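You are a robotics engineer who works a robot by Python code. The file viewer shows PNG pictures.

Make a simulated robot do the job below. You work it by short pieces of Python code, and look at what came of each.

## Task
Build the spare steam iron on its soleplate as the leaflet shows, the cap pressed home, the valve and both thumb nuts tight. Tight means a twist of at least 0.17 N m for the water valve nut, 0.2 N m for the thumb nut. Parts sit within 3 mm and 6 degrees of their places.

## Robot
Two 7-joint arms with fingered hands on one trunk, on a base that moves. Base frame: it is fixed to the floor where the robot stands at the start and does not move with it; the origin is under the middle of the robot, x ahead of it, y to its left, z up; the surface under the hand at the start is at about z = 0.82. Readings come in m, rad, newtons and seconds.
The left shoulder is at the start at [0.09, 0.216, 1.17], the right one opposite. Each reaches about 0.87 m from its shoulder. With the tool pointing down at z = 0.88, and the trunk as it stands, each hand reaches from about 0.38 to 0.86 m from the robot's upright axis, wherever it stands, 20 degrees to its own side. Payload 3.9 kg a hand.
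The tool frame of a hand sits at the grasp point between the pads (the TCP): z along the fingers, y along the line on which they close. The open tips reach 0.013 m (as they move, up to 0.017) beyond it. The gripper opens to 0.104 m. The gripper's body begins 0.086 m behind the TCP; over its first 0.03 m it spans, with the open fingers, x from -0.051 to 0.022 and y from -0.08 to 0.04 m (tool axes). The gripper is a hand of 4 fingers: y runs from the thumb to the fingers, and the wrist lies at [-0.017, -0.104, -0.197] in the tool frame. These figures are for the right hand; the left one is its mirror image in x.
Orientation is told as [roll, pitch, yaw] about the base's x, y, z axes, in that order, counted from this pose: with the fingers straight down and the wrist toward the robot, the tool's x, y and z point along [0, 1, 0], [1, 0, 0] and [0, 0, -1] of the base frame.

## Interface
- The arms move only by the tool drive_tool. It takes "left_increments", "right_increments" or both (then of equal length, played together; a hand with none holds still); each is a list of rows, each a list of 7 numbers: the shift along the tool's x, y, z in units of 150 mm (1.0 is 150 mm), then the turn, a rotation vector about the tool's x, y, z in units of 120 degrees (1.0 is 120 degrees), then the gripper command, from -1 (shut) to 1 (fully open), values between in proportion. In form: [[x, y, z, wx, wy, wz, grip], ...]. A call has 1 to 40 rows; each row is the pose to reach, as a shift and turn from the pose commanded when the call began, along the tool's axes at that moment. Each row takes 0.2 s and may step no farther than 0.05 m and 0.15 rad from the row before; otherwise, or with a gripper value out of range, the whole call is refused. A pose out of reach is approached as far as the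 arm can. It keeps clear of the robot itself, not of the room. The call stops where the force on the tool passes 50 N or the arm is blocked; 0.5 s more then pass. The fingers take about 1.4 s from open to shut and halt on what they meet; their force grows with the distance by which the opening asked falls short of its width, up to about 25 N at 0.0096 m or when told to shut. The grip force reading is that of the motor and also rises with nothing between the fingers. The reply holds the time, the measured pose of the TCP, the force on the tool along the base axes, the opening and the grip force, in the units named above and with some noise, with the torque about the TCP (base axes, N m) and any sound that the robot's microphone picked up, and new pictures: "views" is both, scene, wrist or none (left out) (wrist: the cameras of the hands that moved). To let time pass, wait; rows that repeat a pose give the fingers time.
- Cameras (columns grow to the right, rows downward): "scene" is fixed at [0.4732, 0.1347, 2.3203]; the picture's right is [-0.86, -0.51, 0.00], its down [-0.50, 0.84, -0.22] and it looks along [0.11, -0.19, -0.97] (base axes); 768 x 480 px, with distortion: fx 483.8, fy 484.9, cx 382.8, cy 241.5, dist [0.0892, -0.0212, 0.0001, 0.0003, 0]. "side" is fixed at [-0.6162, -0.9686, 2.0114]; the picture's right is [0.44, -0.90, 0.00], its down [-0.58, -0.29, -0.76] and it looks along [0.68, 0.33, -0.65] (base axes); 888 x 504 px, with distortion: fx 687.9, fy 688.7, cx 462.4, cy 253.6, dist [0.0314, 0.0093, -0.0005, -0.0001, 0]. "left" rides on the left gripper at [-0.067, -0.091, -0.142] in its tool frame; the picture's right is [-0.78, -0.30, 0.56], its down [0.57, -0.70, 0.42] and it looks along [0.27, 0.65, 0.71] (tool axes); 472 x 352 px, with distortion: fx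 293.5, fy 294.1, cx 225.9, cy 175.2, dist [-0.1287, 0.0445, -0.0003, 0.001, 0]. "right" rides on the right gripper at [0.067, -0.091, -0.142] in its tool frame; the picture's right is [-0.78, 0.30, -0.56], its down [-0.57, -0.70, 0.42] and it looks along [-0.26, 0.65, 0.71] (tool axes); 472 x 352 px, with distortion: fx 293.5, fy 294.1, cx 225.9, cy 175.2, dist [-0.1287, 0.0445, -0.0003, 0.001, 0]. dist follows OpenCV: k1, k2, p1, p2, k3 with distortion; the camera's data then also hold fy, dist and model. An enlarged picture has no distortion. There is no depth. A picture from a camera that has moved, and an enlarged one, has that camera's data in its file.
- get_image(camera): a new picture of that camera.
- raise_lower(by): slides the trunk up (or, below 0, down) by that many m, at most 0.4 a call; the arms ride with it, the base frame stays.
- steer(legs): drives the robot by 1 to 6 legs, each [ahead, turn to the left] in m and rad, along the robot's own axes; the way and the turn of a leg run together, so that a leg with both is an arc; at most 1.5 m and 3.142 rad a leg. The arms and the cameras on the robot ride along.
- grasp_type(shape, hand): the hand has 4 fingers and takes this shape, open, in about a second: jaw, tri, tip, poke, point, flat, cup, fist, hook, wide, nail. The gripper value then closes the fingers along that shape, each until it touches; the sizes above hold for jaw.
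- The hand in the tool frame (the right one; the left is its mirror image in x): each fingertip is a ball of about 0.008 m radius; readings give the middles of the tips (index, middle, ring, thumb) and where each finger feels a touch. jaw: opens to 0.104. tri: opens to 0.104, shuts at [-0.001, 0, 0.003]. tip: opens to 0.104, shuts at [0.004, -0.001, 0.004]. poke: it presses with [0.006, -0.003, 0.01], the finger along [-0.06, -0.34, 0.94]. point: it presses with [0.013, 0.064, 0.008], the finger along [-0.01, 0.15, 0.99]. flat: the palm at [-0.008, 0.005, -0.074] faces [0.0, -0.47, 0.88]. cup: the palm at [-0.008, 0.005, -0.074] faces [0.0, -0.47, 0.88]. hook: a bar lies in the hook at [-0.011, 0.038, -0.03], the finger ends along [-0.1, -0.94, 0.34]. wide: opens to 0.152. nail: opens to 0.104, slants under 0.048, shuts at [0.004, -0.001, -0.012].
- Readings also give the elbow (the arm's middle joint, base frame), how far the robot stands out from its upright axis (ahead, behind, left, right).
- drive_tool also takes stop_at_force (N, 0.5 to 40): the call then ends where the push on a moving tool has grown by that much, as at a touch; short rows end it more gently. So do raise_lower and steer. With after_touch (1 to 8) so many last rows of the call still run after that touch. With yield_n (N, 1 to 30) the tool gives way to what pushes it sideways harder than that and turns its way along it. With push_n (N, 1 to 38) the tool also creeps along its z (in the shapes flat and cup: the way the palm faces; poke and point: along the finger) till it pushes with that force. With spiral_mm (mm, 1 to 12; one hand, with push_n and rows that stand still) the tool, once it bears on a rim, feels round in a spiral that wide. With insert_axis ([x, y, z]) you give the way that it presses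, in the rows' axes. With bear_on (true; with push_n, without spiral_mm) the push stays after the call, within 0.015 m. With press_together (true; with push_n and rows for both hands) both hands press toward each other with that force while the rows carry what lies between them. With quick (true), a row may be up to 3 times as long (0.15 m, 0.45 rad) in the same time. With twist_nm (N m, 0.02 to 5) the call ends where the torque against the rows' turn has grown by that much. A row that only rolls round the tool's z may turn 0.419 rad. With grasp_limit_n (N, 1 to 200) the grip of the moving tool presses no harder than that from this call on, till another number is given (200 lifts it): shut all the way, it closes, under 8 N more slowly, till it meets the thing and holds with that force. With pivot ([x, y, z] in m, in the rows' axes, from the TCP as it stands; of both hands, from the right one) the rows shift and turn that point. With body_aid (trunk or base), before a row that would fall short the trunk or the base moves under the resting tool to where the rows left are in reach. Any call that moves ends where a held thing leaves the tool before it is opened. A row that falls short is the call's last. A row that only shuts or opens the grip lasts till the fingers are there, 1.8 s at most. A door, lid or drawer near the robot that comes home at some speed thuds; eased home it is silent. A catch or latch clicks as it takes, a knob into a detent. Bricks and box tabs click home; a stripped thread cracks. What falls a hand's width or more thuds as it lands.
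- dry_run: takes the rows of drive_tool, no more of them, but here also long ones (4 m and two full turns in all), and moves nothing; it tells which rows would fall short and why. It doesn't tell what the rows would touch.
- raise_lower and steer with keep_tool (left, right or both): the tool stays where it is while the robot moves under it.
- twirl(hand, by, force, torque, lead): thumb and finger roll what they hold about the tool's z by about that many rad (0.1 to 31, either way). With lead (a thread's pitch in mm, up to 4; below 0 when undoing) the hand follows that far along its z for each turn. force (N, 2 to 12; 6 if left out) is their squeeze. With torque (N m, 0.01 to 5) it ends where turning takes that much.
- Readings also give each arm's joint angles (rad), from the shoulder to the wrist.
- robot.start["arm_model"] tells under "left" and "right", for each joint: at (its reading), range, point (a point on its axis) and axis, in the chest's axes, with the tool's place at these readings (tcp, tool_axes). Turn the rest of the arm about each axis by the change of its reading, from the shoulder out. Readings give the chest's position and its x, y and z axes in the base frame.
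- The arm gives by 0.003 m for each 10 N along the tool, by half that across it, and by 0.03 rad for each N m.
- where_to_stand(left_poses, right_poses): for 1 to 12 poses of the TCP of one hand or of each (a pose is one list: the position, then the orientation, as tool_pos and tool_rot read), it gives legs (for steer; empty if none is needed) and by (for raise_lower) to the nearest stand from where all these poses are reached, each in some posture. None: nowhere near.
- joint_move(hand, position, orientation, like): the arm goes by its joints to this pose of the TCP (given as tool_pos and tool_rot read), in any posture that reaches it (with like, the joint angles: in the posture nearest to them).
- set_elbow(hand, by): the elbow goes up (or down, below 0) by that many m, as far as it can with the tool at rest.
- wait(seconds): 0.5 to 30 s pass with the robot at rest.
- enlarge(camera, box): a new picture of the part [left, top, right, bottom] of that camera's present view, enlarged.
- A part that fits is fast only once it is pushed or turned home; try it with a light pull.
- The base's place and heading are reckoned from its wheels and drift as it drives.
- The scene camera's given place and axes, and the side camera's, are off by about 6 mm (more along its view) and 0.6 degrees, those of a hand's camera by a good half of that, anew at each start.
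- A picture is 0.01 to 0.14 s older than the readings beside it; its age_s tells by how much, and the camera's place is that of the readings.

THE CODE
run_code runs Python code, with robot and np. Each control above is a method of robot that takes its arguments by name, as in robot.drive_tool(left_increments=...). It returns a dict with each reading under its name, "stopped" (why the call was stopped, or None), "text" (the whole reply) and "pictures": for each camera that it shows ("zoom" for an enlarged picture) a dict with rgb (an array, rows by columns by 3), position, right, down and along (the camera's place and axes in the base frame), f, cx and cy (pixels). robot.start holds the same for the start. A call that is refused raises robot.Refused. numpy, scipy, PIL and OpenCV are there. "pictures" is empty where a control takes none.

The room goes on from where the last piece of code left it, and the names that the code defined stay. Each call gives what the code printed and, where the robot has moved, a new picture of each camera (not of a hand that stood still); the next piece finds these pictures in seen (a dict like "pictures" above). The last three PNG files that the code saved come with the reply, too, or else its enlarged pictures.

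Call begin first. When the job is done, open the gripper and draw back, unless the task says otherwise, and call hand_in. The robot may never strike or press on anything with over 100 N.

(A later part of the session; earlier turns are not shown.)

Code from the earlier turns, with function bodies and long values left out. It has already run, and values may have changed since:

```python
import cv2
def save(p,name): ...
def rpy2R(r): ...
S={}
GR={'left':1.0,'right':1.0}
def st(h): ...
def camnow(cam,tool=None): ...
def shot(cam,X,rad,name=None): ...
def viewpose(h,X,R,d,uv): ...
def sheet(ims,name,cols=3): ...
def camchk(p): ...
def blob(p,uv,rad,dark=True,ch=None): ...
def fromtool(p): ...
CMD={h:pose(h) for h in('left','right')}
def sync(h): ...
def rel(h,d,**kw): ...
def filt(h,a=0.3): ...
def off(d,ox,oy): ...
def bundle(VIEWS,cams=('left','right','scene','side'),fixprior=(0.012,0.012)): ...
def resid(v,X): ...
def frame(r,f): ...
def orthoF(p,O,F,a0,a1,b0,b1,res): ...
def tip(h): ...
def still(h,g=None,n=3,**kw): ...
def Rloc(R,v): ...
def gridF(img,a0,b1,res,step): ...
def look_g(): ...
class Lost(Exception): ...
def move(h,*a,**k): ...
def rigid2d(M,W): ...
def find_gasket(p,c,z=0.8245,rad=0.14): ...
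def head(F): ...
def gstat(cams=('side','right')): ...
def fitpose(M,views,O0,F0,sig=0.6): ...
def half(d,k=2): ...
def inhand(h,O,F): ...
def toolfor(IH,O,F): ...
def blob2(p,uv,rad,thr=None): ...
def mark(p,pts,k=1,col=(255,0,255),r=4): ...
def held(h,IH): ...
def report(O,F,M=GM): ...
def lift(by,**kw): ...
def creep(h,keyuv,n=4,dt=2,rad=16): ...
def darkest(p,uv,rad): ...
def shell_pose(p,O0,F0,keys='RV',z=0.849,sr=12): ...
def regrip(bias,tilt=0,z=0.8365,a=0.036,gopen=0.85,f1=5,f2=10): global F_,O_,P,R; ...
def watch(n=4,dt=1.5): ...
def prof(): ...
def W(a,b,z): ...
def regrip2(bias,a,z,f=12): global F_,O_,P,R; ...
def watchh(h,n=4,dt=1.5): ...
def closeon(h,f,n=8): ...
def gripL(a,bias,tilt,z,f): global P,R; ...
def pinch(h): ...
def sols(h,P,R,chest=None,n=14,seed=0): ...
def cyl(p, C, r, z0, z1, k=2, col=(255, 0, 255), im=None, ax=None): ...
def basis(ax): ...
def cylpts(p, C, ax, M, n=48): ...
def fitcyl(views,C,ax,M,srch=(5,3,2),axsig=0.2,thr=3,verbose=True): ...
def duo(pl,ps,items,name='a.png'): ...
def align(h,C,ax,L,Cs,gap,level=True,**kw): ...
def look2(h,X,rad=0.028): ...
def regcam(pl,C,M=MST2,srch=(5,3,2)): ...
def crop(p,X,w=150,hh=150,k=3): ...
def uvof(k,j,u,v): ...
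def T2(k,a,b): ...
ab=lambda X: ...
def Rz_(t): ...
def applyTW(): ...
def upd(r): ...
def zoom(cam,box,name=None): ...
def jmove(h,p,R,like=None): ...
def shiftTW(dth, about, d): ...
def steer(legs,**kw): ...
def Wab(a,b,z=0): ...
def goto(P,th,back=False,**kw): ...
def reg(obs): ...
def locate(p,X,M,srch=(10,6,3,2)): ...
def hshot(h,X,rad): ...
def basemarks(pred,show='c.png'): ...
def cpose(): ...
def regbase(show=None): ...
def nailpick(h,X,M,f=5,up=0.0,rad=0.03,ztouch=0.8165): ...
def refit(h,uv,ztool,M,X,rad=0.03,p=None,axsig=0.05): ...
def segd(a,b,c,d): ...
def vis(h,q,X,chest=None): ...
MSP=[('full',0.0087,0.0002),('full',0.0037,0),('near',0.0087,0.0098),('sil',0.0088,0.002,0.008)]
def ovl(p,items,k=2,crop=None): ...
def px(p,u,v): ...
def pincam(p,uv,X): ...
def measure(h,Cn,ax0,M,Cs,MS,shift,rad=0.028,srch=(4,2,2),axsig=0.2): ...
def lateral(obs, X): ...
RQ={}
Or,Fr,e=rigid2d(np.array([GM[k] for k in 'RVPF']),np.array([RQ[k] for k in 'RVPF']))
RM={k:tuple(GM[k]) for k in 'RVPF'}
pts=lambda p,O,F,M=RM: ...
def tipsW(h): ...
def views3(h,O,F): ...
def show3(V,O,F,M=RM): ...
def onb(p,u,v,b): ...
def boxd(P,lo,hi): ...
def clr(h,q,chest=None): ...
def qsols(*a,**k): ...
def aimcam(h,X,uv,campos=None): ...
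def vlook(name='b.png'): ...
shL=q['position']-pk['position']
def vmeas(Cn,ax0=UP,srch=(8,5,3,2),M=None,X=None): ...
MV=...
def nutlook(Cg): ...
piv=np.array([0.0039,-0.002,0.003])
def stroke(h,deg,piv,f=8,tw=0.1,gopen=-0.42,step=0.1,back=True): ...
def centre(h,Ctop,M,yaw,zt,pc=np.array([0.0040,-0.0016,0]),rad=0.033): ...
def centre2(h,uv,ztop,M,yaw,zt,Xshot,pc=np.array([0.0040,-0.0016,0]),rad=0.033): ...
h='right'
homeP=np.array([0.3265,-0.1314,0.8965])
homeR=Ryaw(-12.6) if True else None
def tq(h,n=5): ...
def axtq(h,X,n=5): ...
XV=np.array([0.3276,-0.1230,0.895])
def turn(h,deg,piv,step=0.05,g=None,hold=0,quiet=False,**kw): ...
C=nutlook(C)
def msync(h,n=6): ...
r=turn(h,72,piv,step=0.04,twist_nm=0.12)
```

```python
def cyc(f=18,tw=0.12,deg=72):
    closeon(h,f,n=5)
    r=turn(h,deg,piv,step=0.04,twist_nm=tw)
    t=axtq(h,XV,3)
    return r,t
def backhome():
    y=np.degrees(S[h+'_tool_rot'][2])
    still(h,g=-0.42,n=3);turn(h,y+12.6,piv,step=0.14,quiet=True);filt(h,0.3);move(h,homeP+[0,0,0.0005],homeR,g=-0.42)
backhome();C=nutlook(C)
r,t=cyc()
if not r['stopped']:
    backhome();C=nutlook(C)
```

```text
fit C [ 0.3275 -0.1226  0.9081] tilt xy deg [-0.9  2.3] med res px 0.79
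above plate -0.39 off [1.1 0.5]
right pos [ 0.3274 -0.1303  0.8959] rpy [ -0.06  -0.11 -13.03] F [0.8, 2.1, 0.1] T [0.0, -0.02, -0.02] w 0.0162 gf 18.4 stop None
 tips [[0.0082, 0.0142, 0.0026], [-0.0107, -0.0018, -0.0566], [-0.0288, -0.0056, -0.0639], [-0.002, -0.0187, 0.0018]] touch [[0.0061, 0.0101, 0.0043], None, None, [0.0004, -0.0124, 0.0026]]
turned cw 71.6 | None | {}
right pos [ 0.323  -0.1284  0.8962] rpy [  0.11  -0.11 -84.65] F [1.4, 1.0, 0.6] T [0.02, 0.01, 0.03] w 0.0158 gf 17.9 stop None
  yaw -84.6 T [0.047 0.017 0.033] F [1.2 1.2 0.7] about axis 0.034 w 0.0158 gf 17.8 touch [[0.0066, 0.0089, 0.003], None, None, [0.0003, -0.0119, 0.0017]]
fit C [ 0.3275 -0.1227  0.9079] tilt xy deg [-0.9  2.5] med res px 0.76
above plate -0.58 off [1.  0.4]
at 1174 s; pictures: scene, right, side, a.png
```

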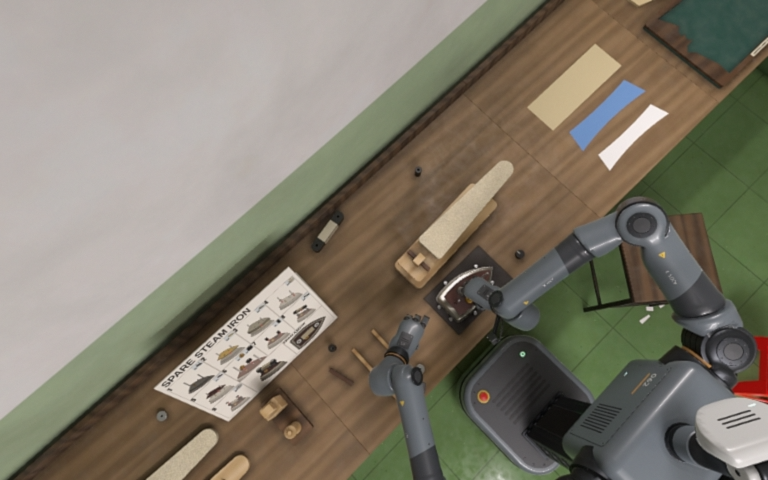

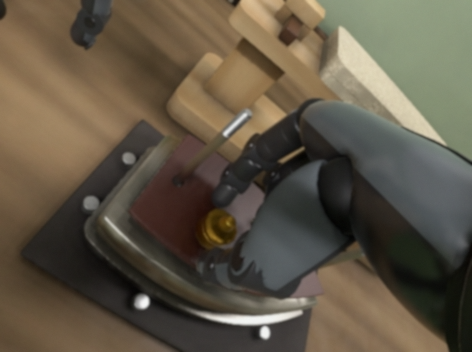

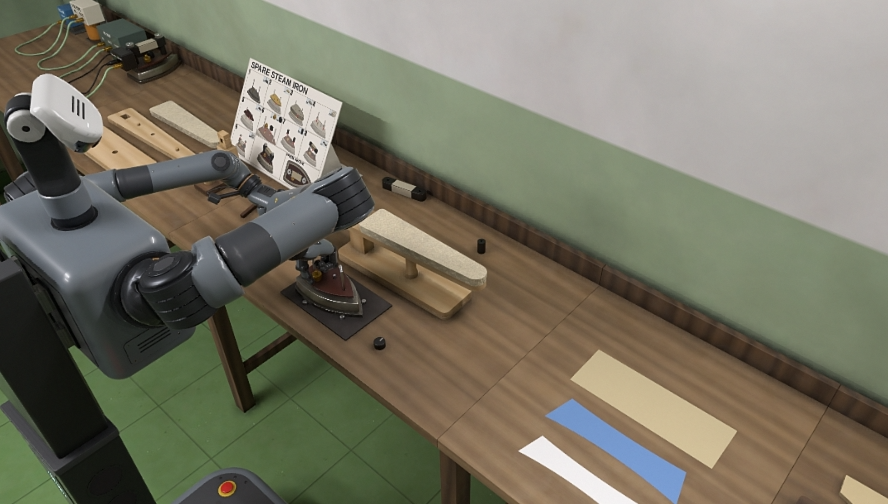

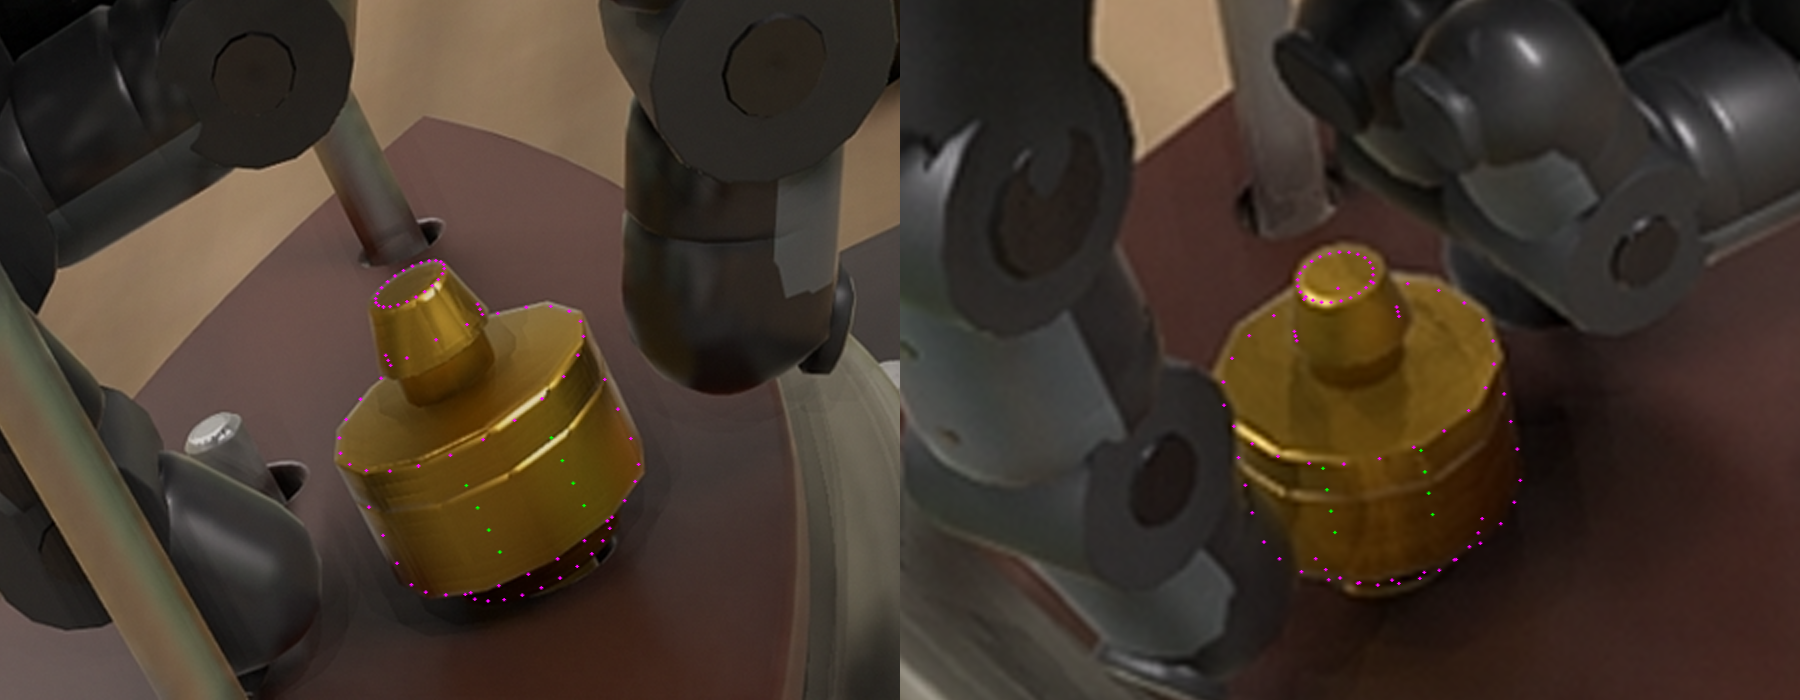

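```python
print(MV)
pk=hshot('left',XV*[1,1,0]+[0,0,0.884],0.014);ps=shot('side',XV*[1,1,0]+[0,0,0.884],0.014)
pk['position']=pk['position']+shL
duo(pk,ps,[])
```

```text
[('full', 0.003, 0), ('full', 0.0108, 0.0103), ('near', 0.0106, 0.0233), ('sil', 0.0107, 0.016, 0.022), ('near', 0.0069, 0.027), ('sil', 0.0041, 0.0045, 0.0055)]
numpy/_core/_methods.py:144: RuntimeWarning: invalid value encountered in scalar divide
  ret = ret.dtype.type(ret / rcount)
code124:9: RuntimeWarning: invalid value encountered in cast
  u,v=((projd(p,np.mean([i[0] for i in items],0))+.5)*k).astype(int);w,hh=crop
at 1174 s; pictures: a.png
```

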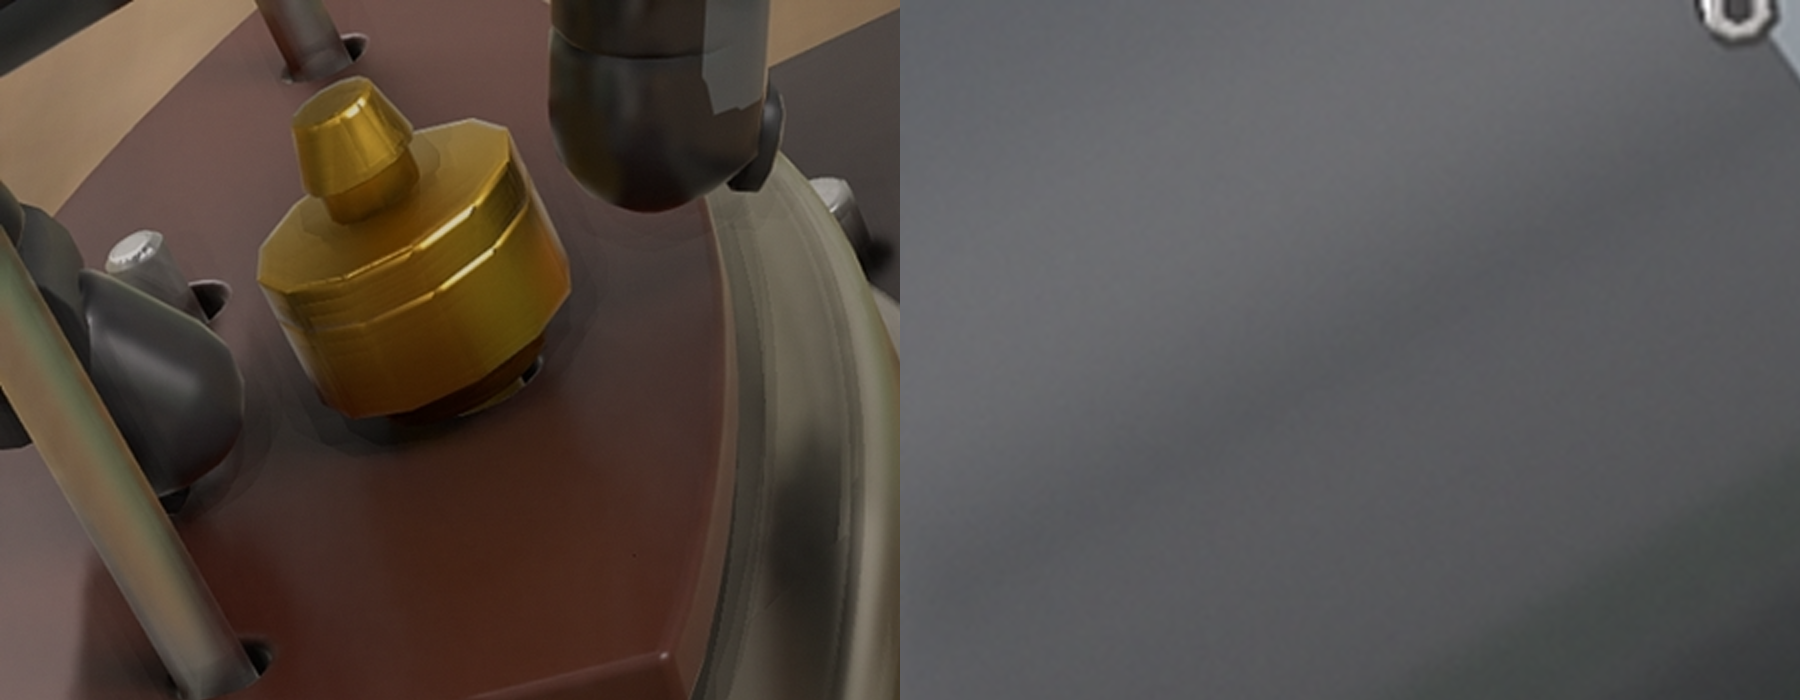

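```python
homeP=np.array([0.3262,-0.1316,0.897])
move(h,homeP,homeR,g=-0.42)
for i in range(2):
    r,t=cyc()
    if r['stopped']:break
    backhome();C=nutlook(C)
```

```text
right pos [ 0.3271 -0.1301  0.8951] rpy [  0.    -0.23 -12.85] F [-0.1, 2.8, -0.2] T [0.0, 0.04, 0.04] w 0.0169 gf 17.6 stop None
 tips [[0.0078, 0.0139, 0.0034], [-0.0107, -0.0019, -0.0575], [-0.0292, -0.0043, -0.0638], [-0.0009, -0.0169, 0.0023]] touch [[0.0062, 0.01, 0.0034], None, None, [0.0007, -0.012, 0.002]]
turned cw 72.0 | None | {}
right pos [ 0.3223 -0.1284  0.8958] rpy [ -0.17   0.11 -84.88] F [-0.8, 2.4, -1.0] T [0.02, -0.01, 0.07] w 0.0168 gf 18.4 stop None
  yaw -84.9 T [0.037 0.037 0.   ] F [-0.3  1.7 -0.4] about axis -0.010 w 0.016 gf 18.2 touch [[0.0064, 0.01, 0.0022], None, None, [0.0005, -0.0121, 0.002]]
fit C [ 0.3276 -0.1227  0.9076] tilt xy deg [-1.1  2.2] med res px 0.76
above plate -0.92 off [1.2 0.5]
right pos [ 0.3268 -0.1304  0.8946] rpy [ -0.11   0.   -12.57] F [-1.0, 1.7, 0.1] T [0.03, 0.03, -0.02] w 0.0144 gf 17.6 stop None
 tips [[0.0082, 0.014, 0.0036], [-0.0106, -0.0013, -0.0569], [-0.03, -0.0048, -0.0628], [-0.0019, -0.016, 0.0029]] touch [[0.0075, 0.01, 0.0039], None, None, [-0.001, -0.0112, 0.0029]]
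turned cw 71.8 | None | {}
right pos [ 0.3225 -0.1283  0.8949] rpy [  0.     0.4  -84.42] F [0.8, 2.4, 0.5] T [0.04, 0.02, 0.02] w 0.0144 gf 18.0 stop None
  yaw -84.4 T [0.05  0.033 0.05 ] F [0.7 1.7 0.3] about axis 0.044 w 0.0144 gf 18.3 touch [[0.0069, 0.0098, 0.003], None, None, [0.0007, -0.0111, 0.0031]]
fit C [ 0.3276 -0.1228  0.9074] tilt xy deg [-2.3  1.5] med res px 0.65
above plate -1.14 off [1.5 0.5]
at 1205 s; pictures: scene, side, a.png
```

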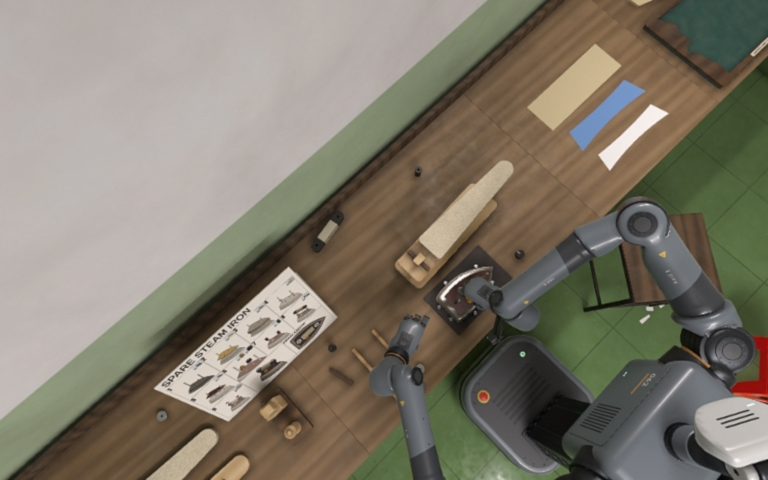

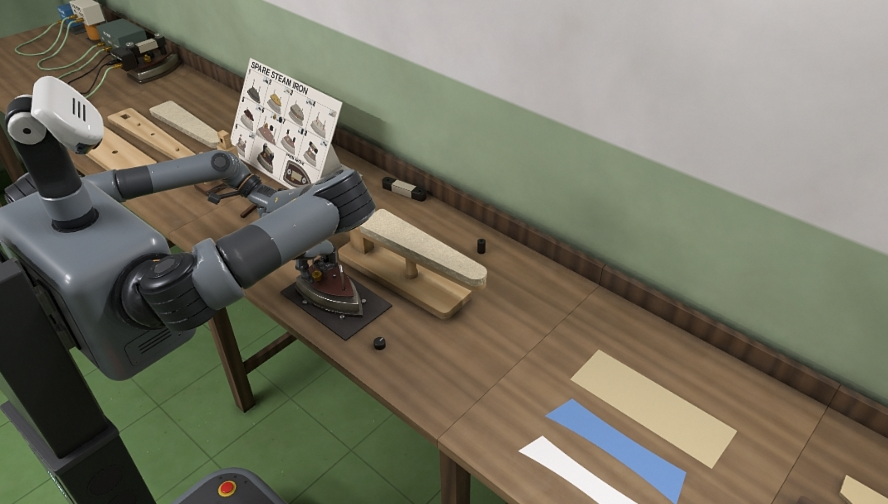

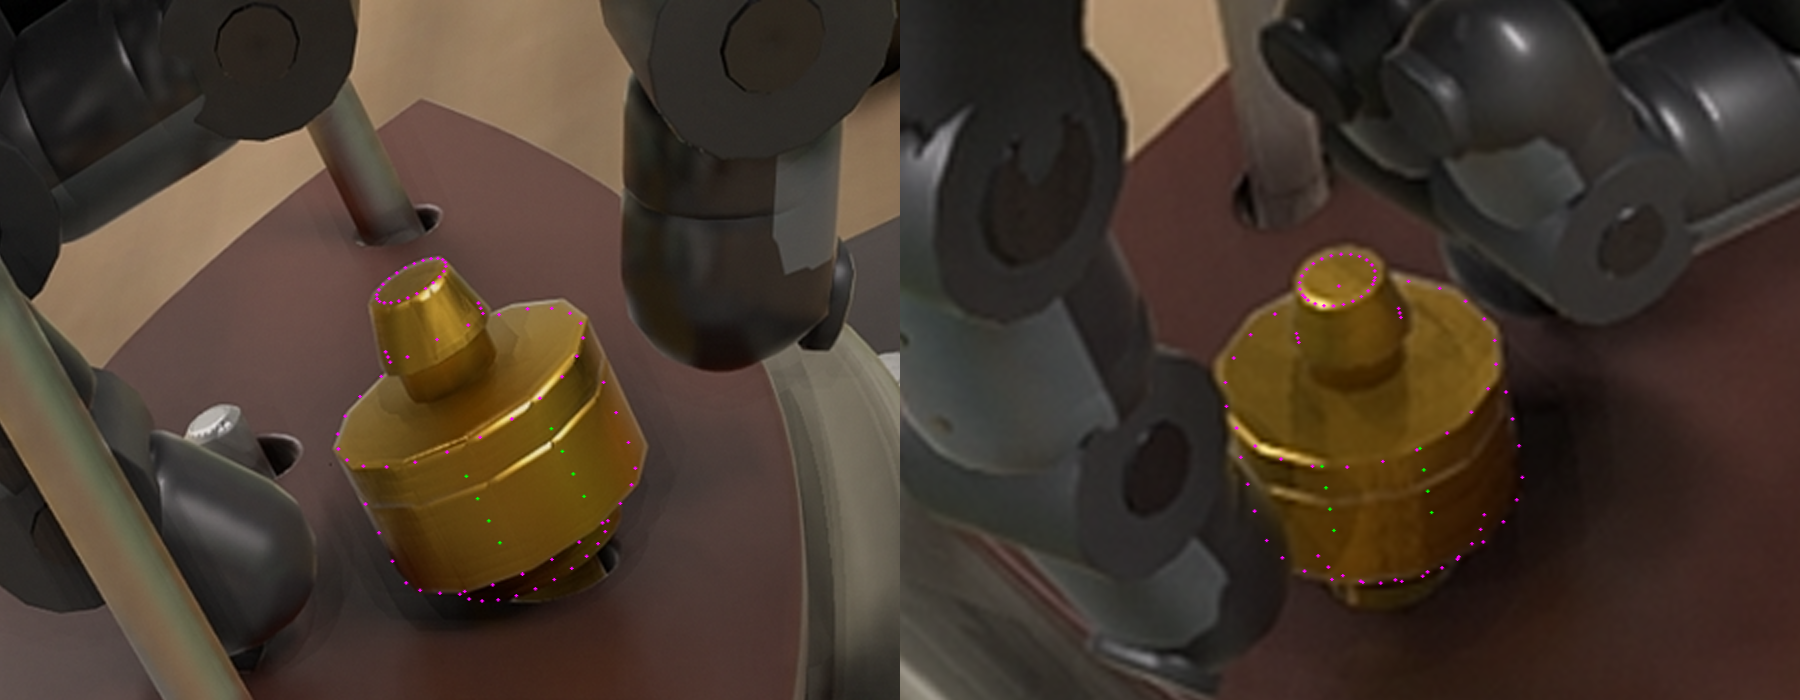

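```python
Xc=np.array([0.338,-0.145,0.875])
p1=hshot('left',Xc,0.075);p2=shot('side',Xc,0.085);p3=hshot('right',Xc,0.075)
save(p1,'a.png');save(p2,'b.png');save(p3,'c.png')
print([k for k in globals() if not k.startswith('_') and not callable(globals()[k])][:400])
```

```text
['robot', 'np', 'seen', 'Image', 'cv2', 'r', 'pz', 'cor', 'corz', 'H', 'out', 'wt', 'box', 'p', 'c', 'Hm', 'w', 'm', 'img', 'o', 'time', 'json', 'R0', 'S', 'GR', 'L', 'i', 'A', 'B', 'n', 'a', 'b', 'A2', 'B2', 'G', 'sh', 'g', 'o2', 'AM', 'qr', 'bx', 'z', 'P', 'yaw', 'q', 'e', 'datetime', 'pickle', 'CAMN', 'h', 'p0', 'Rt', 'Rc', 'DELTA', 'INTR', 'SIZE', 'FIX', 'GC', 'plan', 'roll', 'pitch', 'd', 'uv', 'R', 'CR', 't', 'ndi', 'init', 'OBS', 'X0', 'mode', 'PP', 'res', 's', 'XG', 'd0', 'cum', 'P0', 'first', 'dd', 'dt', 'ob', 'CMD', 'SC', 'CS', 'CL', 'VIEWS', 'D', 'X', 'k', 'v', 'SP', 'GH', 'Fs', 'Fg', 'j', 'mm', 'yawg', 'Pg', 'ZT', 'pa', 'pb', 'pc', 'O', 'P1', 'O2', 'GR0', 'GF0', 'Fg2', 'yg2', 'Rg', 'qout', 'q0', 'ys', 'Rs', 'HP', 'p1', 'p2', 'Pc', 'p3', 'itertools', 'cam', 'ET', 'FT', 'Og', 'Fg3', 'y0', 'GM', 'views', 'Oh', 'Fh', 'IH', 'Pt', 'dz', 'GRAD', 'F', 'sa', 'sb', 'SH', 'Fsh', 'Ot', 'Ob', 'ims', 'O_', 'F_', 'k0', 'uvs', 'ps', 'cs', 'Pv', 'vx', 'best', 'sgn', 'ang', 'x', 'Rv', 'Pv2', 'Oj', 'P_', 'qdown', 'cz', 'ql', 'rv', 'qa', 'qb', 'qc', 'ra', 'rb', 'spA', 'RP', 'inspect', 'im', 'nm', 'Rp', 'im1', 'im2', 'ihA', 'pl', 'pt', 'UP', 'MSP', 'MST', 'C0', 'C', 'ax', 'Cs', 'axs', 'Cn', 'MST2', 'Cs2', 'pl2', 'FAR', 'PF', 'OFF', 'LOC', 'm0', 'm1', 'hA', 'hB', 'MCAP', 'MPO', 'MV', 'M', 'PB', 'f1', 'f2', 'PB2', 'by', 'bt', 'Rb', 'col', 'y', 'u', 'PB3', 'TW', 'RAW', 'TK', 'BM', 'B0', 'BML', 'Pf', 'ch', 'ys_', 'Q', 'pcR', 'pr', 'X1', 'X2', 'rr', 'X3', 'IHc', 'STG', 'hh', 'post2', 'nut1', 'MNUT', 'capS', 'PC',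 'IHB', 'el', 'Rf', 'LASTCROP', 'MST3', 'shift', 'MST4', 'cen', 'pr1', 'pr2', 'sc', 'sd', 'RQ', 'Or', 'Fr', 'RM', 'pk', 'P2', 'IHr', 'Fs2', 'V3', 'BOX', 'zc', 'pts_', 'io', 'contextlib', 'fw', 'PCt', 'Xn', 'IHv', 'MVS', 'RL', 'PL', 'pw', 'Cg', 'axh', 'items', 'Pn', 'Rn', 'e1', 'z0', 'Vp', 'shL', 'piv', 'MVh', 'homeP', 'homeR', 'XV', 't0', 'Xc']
at 1205 s; pictures: a.png, b.png, c.png
```

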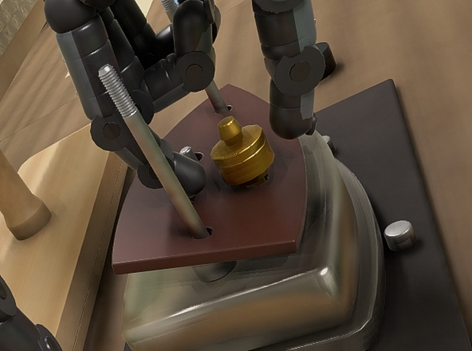

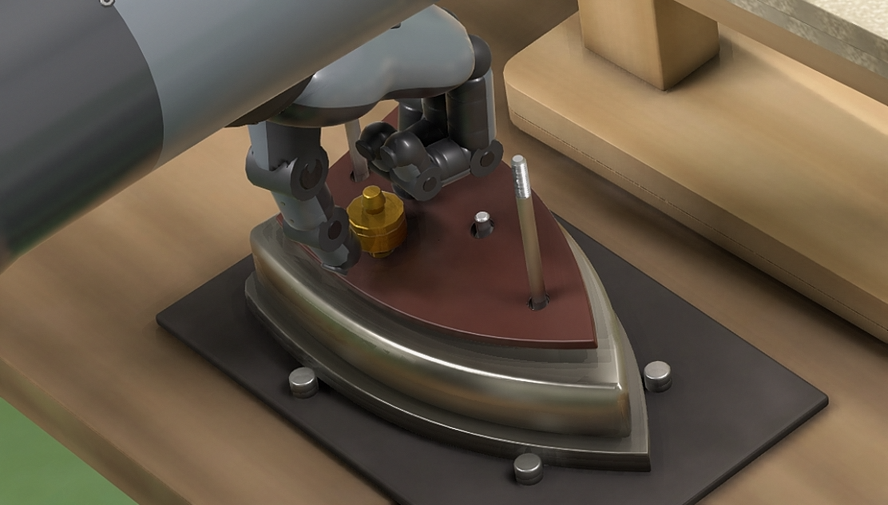

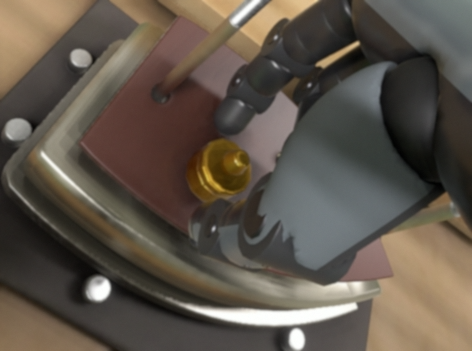

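```python
print(MSP,RQ,RM,Or,sep='\n')
rel(h,[0,0,0.10],step=0.02);st(h)
p1=hshot('left',np.array([0.352,-0.10,0.868]),0.04);p2=shot('side',Xc,0.07);p3=shot('scene',Xc,0.085)
save(p1,'a.png');save(p2,'b.png');save(p3,'c.png')
```

```text
[('full', 0.0087, 0.0002), ('full', 0.0037, 0), ('near', 0.0087, 0.0098), ('sil', 0.0088, 0.002, 0.008)]
{'R': array([0.5095, 0.1961, 0.838 ]), 'V': array([0.4815, 0.1664, 0.838 ]), 'P': array([0.5028, 0.1305, 0.8379]), 'F': array([0.4794, 0.0881, 0.8382]), 'N': array([0.4706, 0.0562, 0.8378]), 'cL': array([0.5473, 0.1991, 0.8374]), 'cR': array([0.4784, 0.2183, 0.8372]), 'post2': array([0.6019, 0.2013, 0.8561]), 'nut1': array([0.3488, 0.1199, 0.8333])}
{'R': (0, 0, 0), 'V': (0.036, -0.019, 0), 'P': (0.065, 0.011, 0), 'F': (0.112, 0, 0), 'N': (np.float64(0.14515763882892946), np.float64(-1.4405045195946264e-05), np.float64(-0.0)), 'cL': (np.float64(-0.013030303703551875), np.float64(0.035598098516333804), np.float64(-0.0)), 'cR': (np.float64(-0.013092941826692812), np.float64(-0.035940009864486616), np.float64(-0.0))}
[0.5095 0.1961 0.838 ]
right pos [ 0.326  -0.1305  0.998 ] rpy [ -0.06   0.   -12.85] F [0.0, 0.6, 0.7] T [-0.01, 0.0, -0.01] w 0.0312 gf 0.1 stop None
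at 1207 s; pictures: scene, right, side, a.png, b.png, c.png
```

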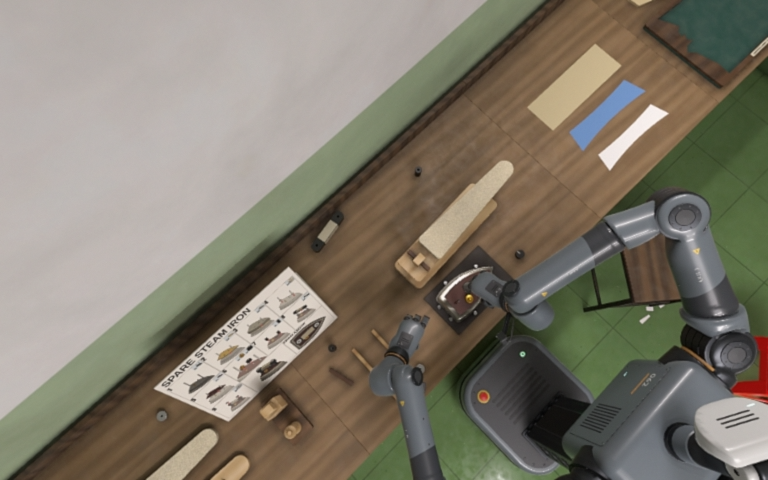

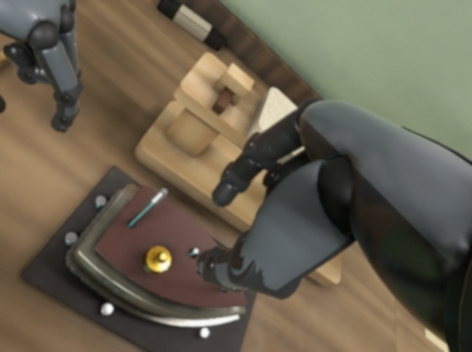

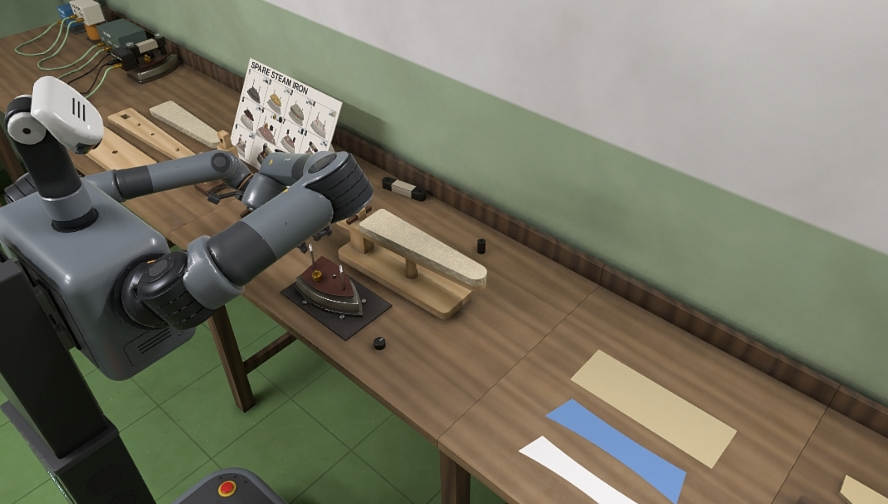

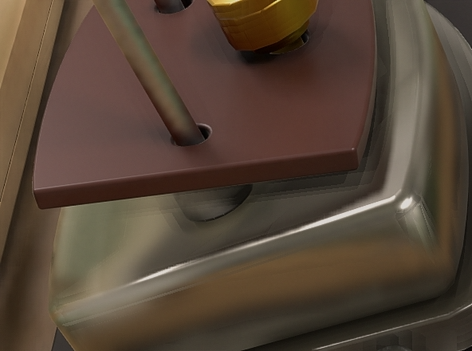

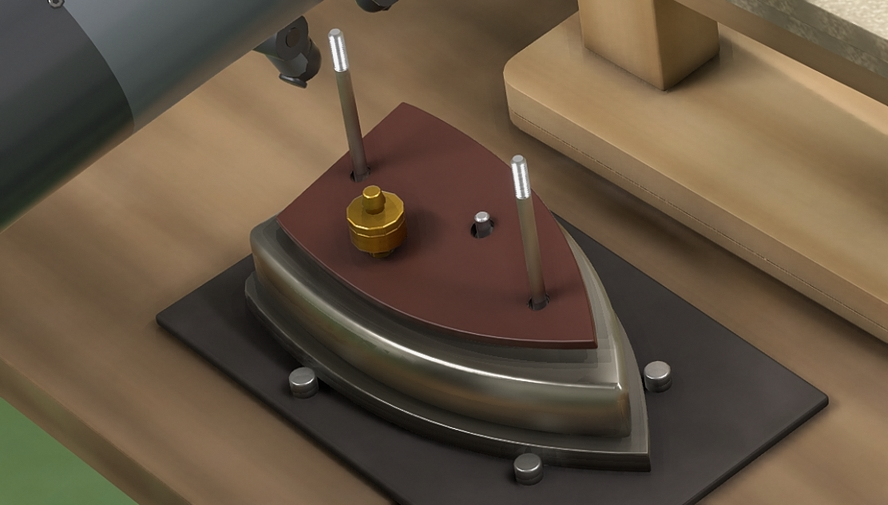

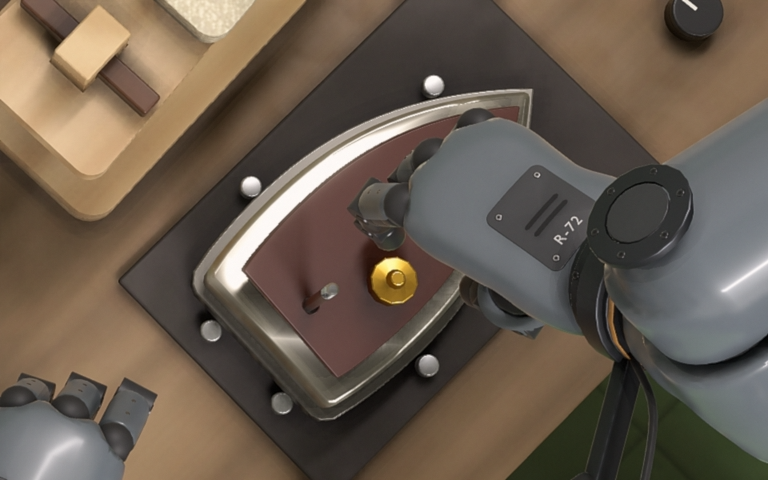

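```python
def platelook(name='a.png'):
    p1=hshot('left',np.array([0.340,-0.11,0.878]),0.04);p2=shot('side',np.array([0.335,-0.13,0.885]),0.04)
    sheet([cv2.resize(p1['rgb'],None,fx=1.9,fy=1.9,interpolation=cv2.INTER_CUBIC)[:660,:890],cv2.resize(p2['rgb'],None,fx=1.31,fy=1.31,interpolation=cv2.INTER_CUBIC)[:660,140:1030]],name,2)
msync(h,3)
move(h,homeP+[0,0,0.02],homeR,g=-0.42,step=0.02);move(h,homeP+[0,0,0.001],homeR,step=0.005,stop_at_force=4);st(h)
def unstroke(deg=72,f=8):
    turn(h,deg,piv,step=0.14,quiet=True);closeon(h,f,n=4)
    r=turn(h,-deg,piv,step=0.07,twist_nm=0.15);still(h,g=-0.42,n=3);filt(h,0.3)
for i in range(2):
    unstroke();move(h,homeP+[0,0,0.001],homeR)
platelook()
```

```text
msync [ 0.3264 -0.1305  0.9979] [ -0.06   0.   -12.85]
right pos [ 0.3268 -0.1327  0.8969] rpy [  0.23  -0.23 -12.4 ] F [-0.3, -0.1, 1.8] T [0.04, -0.05, 0.01] w 0.0312 gf 0.0 stop None
right pos [ 0.3224 -0.1309  0.898 ] rpy [ -0.23   0.17 -84.7 ] F [1.2, -0.3, 0.5] T [-0.02, 0.0, -0.05] w 0.0157 gf 3.7 stop None
 tips [[0.0078, 0.0146, 0.0032], [-0.0112, -0.0042, -0.0533], [-0.0296, -0.0053, -0.0611], [-0.0012, -0.0212, 0.0026]] touch [[0.0072, 0.0076, 0.004], None, None, [0.0013, -0.0143, 0.0029]]
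turned cw -72.1 | None | {}
right pos [ 0.3273 -0.1328  0.8986] rpy [  0.17  -0.06 -12.57] F [2.9, -1.1, -0.5] T [0.02, -0.03, -0.02] w 0.0174 gf 8.1 stop None
right pos [ 0.323  -0.1307  0.897 ] rpy [ -0.17  -0.11 -84.53] F [-0.6, 0.8, 0.7] T [0.02, 0.01, -0.06] w 0.0176 gf 7.6 stop None
 tips [[0.0081, 0.0121, 0.0036], [-0.0105, -0.0024, -0.0579], [-0.0301, -0.0049, -0.0649], [-0.0011, -0.02, 0.0027]] touch [[0.0066, 0.0075, 0.0032], None, None, [0.0015, -0.0137, 0.0025]]
turned cw -71.9 | None | {}
right pos [ 0.328  -0.1318  0.8977] rpy [  0.06  -0.06 -12.63] F [1.5, -0.7, 0.3] T [-0.04, -0.02, -0.01] w 0.0171 gf 7.9 stop None
at 1242 s; pictures: scene, right, side, a.png
```

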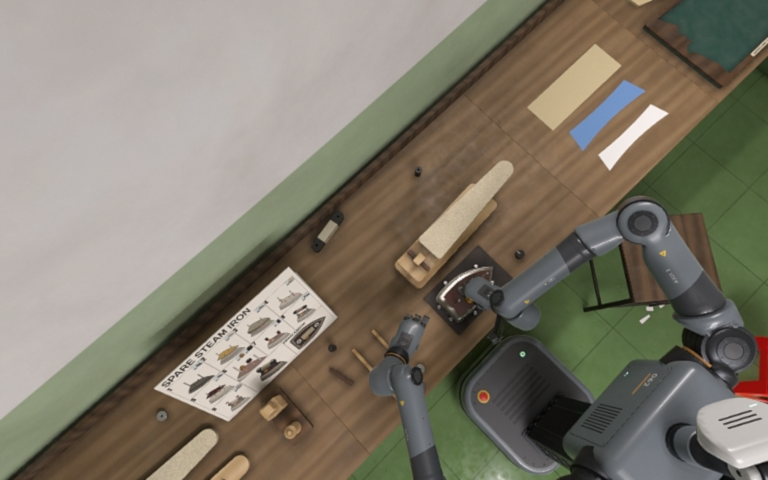

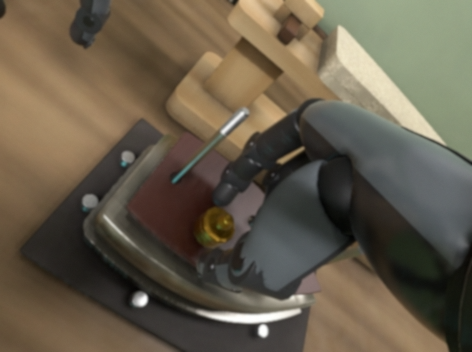

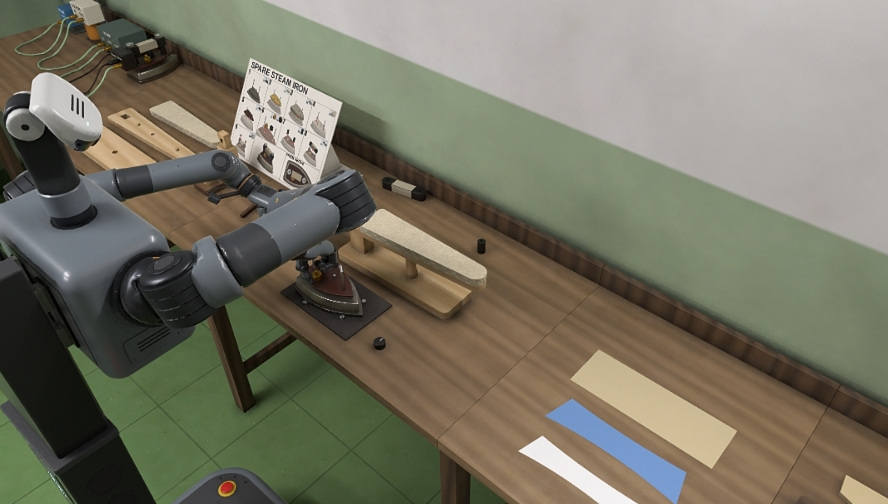

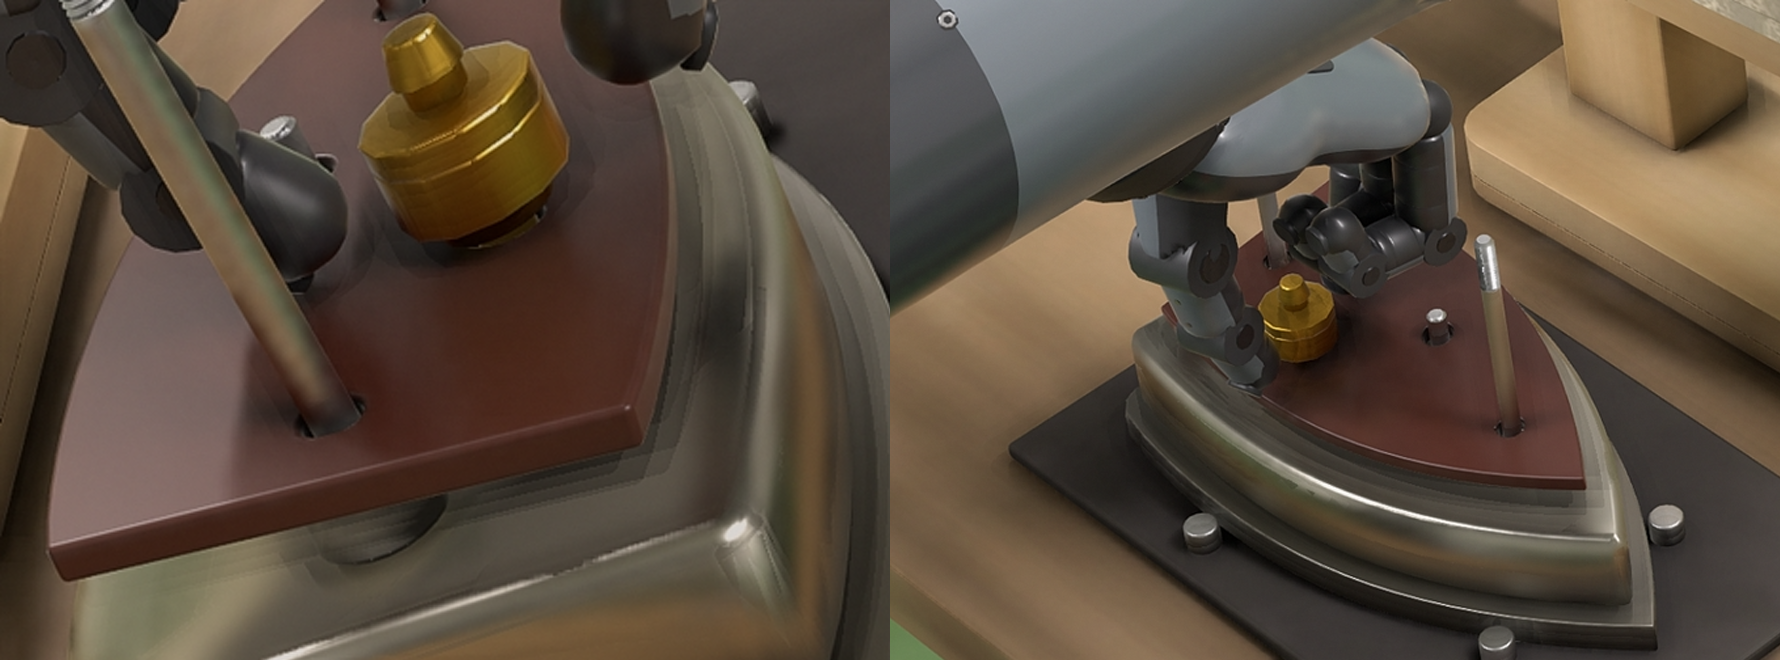

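```python
for i in range(2):
    unstroke();move(h,homeP+[0,0,0.0005],homeR);platelook('ab'[i]+'.png')
```

```text
right pos [ 0.3218 -0.131   0.8973] rpy [ -0.34   0.17 -84.7 ] F [0.2, -0.1, 0.7] T [-0.02, -0.02, -0.02] w 0.0179 gf 8.2 stop None
 tips [[0.0082, 0.0129, 0.0047], [-0.0113, -0.0015, -0.0568], [-0.0296, -0.005, -0.0642], [0.0003, -0.0205, 0.0033]] touch [[0.0068, 0.0081, 0.0042], None, None, [0.0009, -0.0155, 0.0034]]
turned cw -72.1 | None | {}
right pos [ 0.3288 -0.1327  0.8976] rpy [  0.06   0.17 -12.63] F [3.9, -1.7, 0.1] T [-0.01, -0.03, -0.01] w 0.0162 gf 7.9 stop None
right pos [ 0.3207 -0.1306  0.8955] rpy [ -0.11   0.11 -84.3 ] F [-0.4, -1.1, 0.3] T [-0.02, -0.02, 0.02] w 0.0194 gf 3.9 stop None
 tips [[0.008, 0.0147, 0.0043], [-0.0106, -0.0034, -0.0534], [-0.0299, -0.005, -0.0606], [0.0, -0.0191, 0.0022]] touch [[0.0065, 0.0084, 0.0038], None, None, [0.0034, -0.0139, 0.0031]]
turned cw -71.9 | None | {}
right pos [ 0.3279 -0.1322  0.8968] rpy [ -0.11  -0.11 -12.4 ] F [1.6, -2.3, -0.2] T [-0.02, -0.04, -0.03] w 0.0184 gf 4.2 stop None
at 1271 s; pictures: scene, side, a.png, b.png
```

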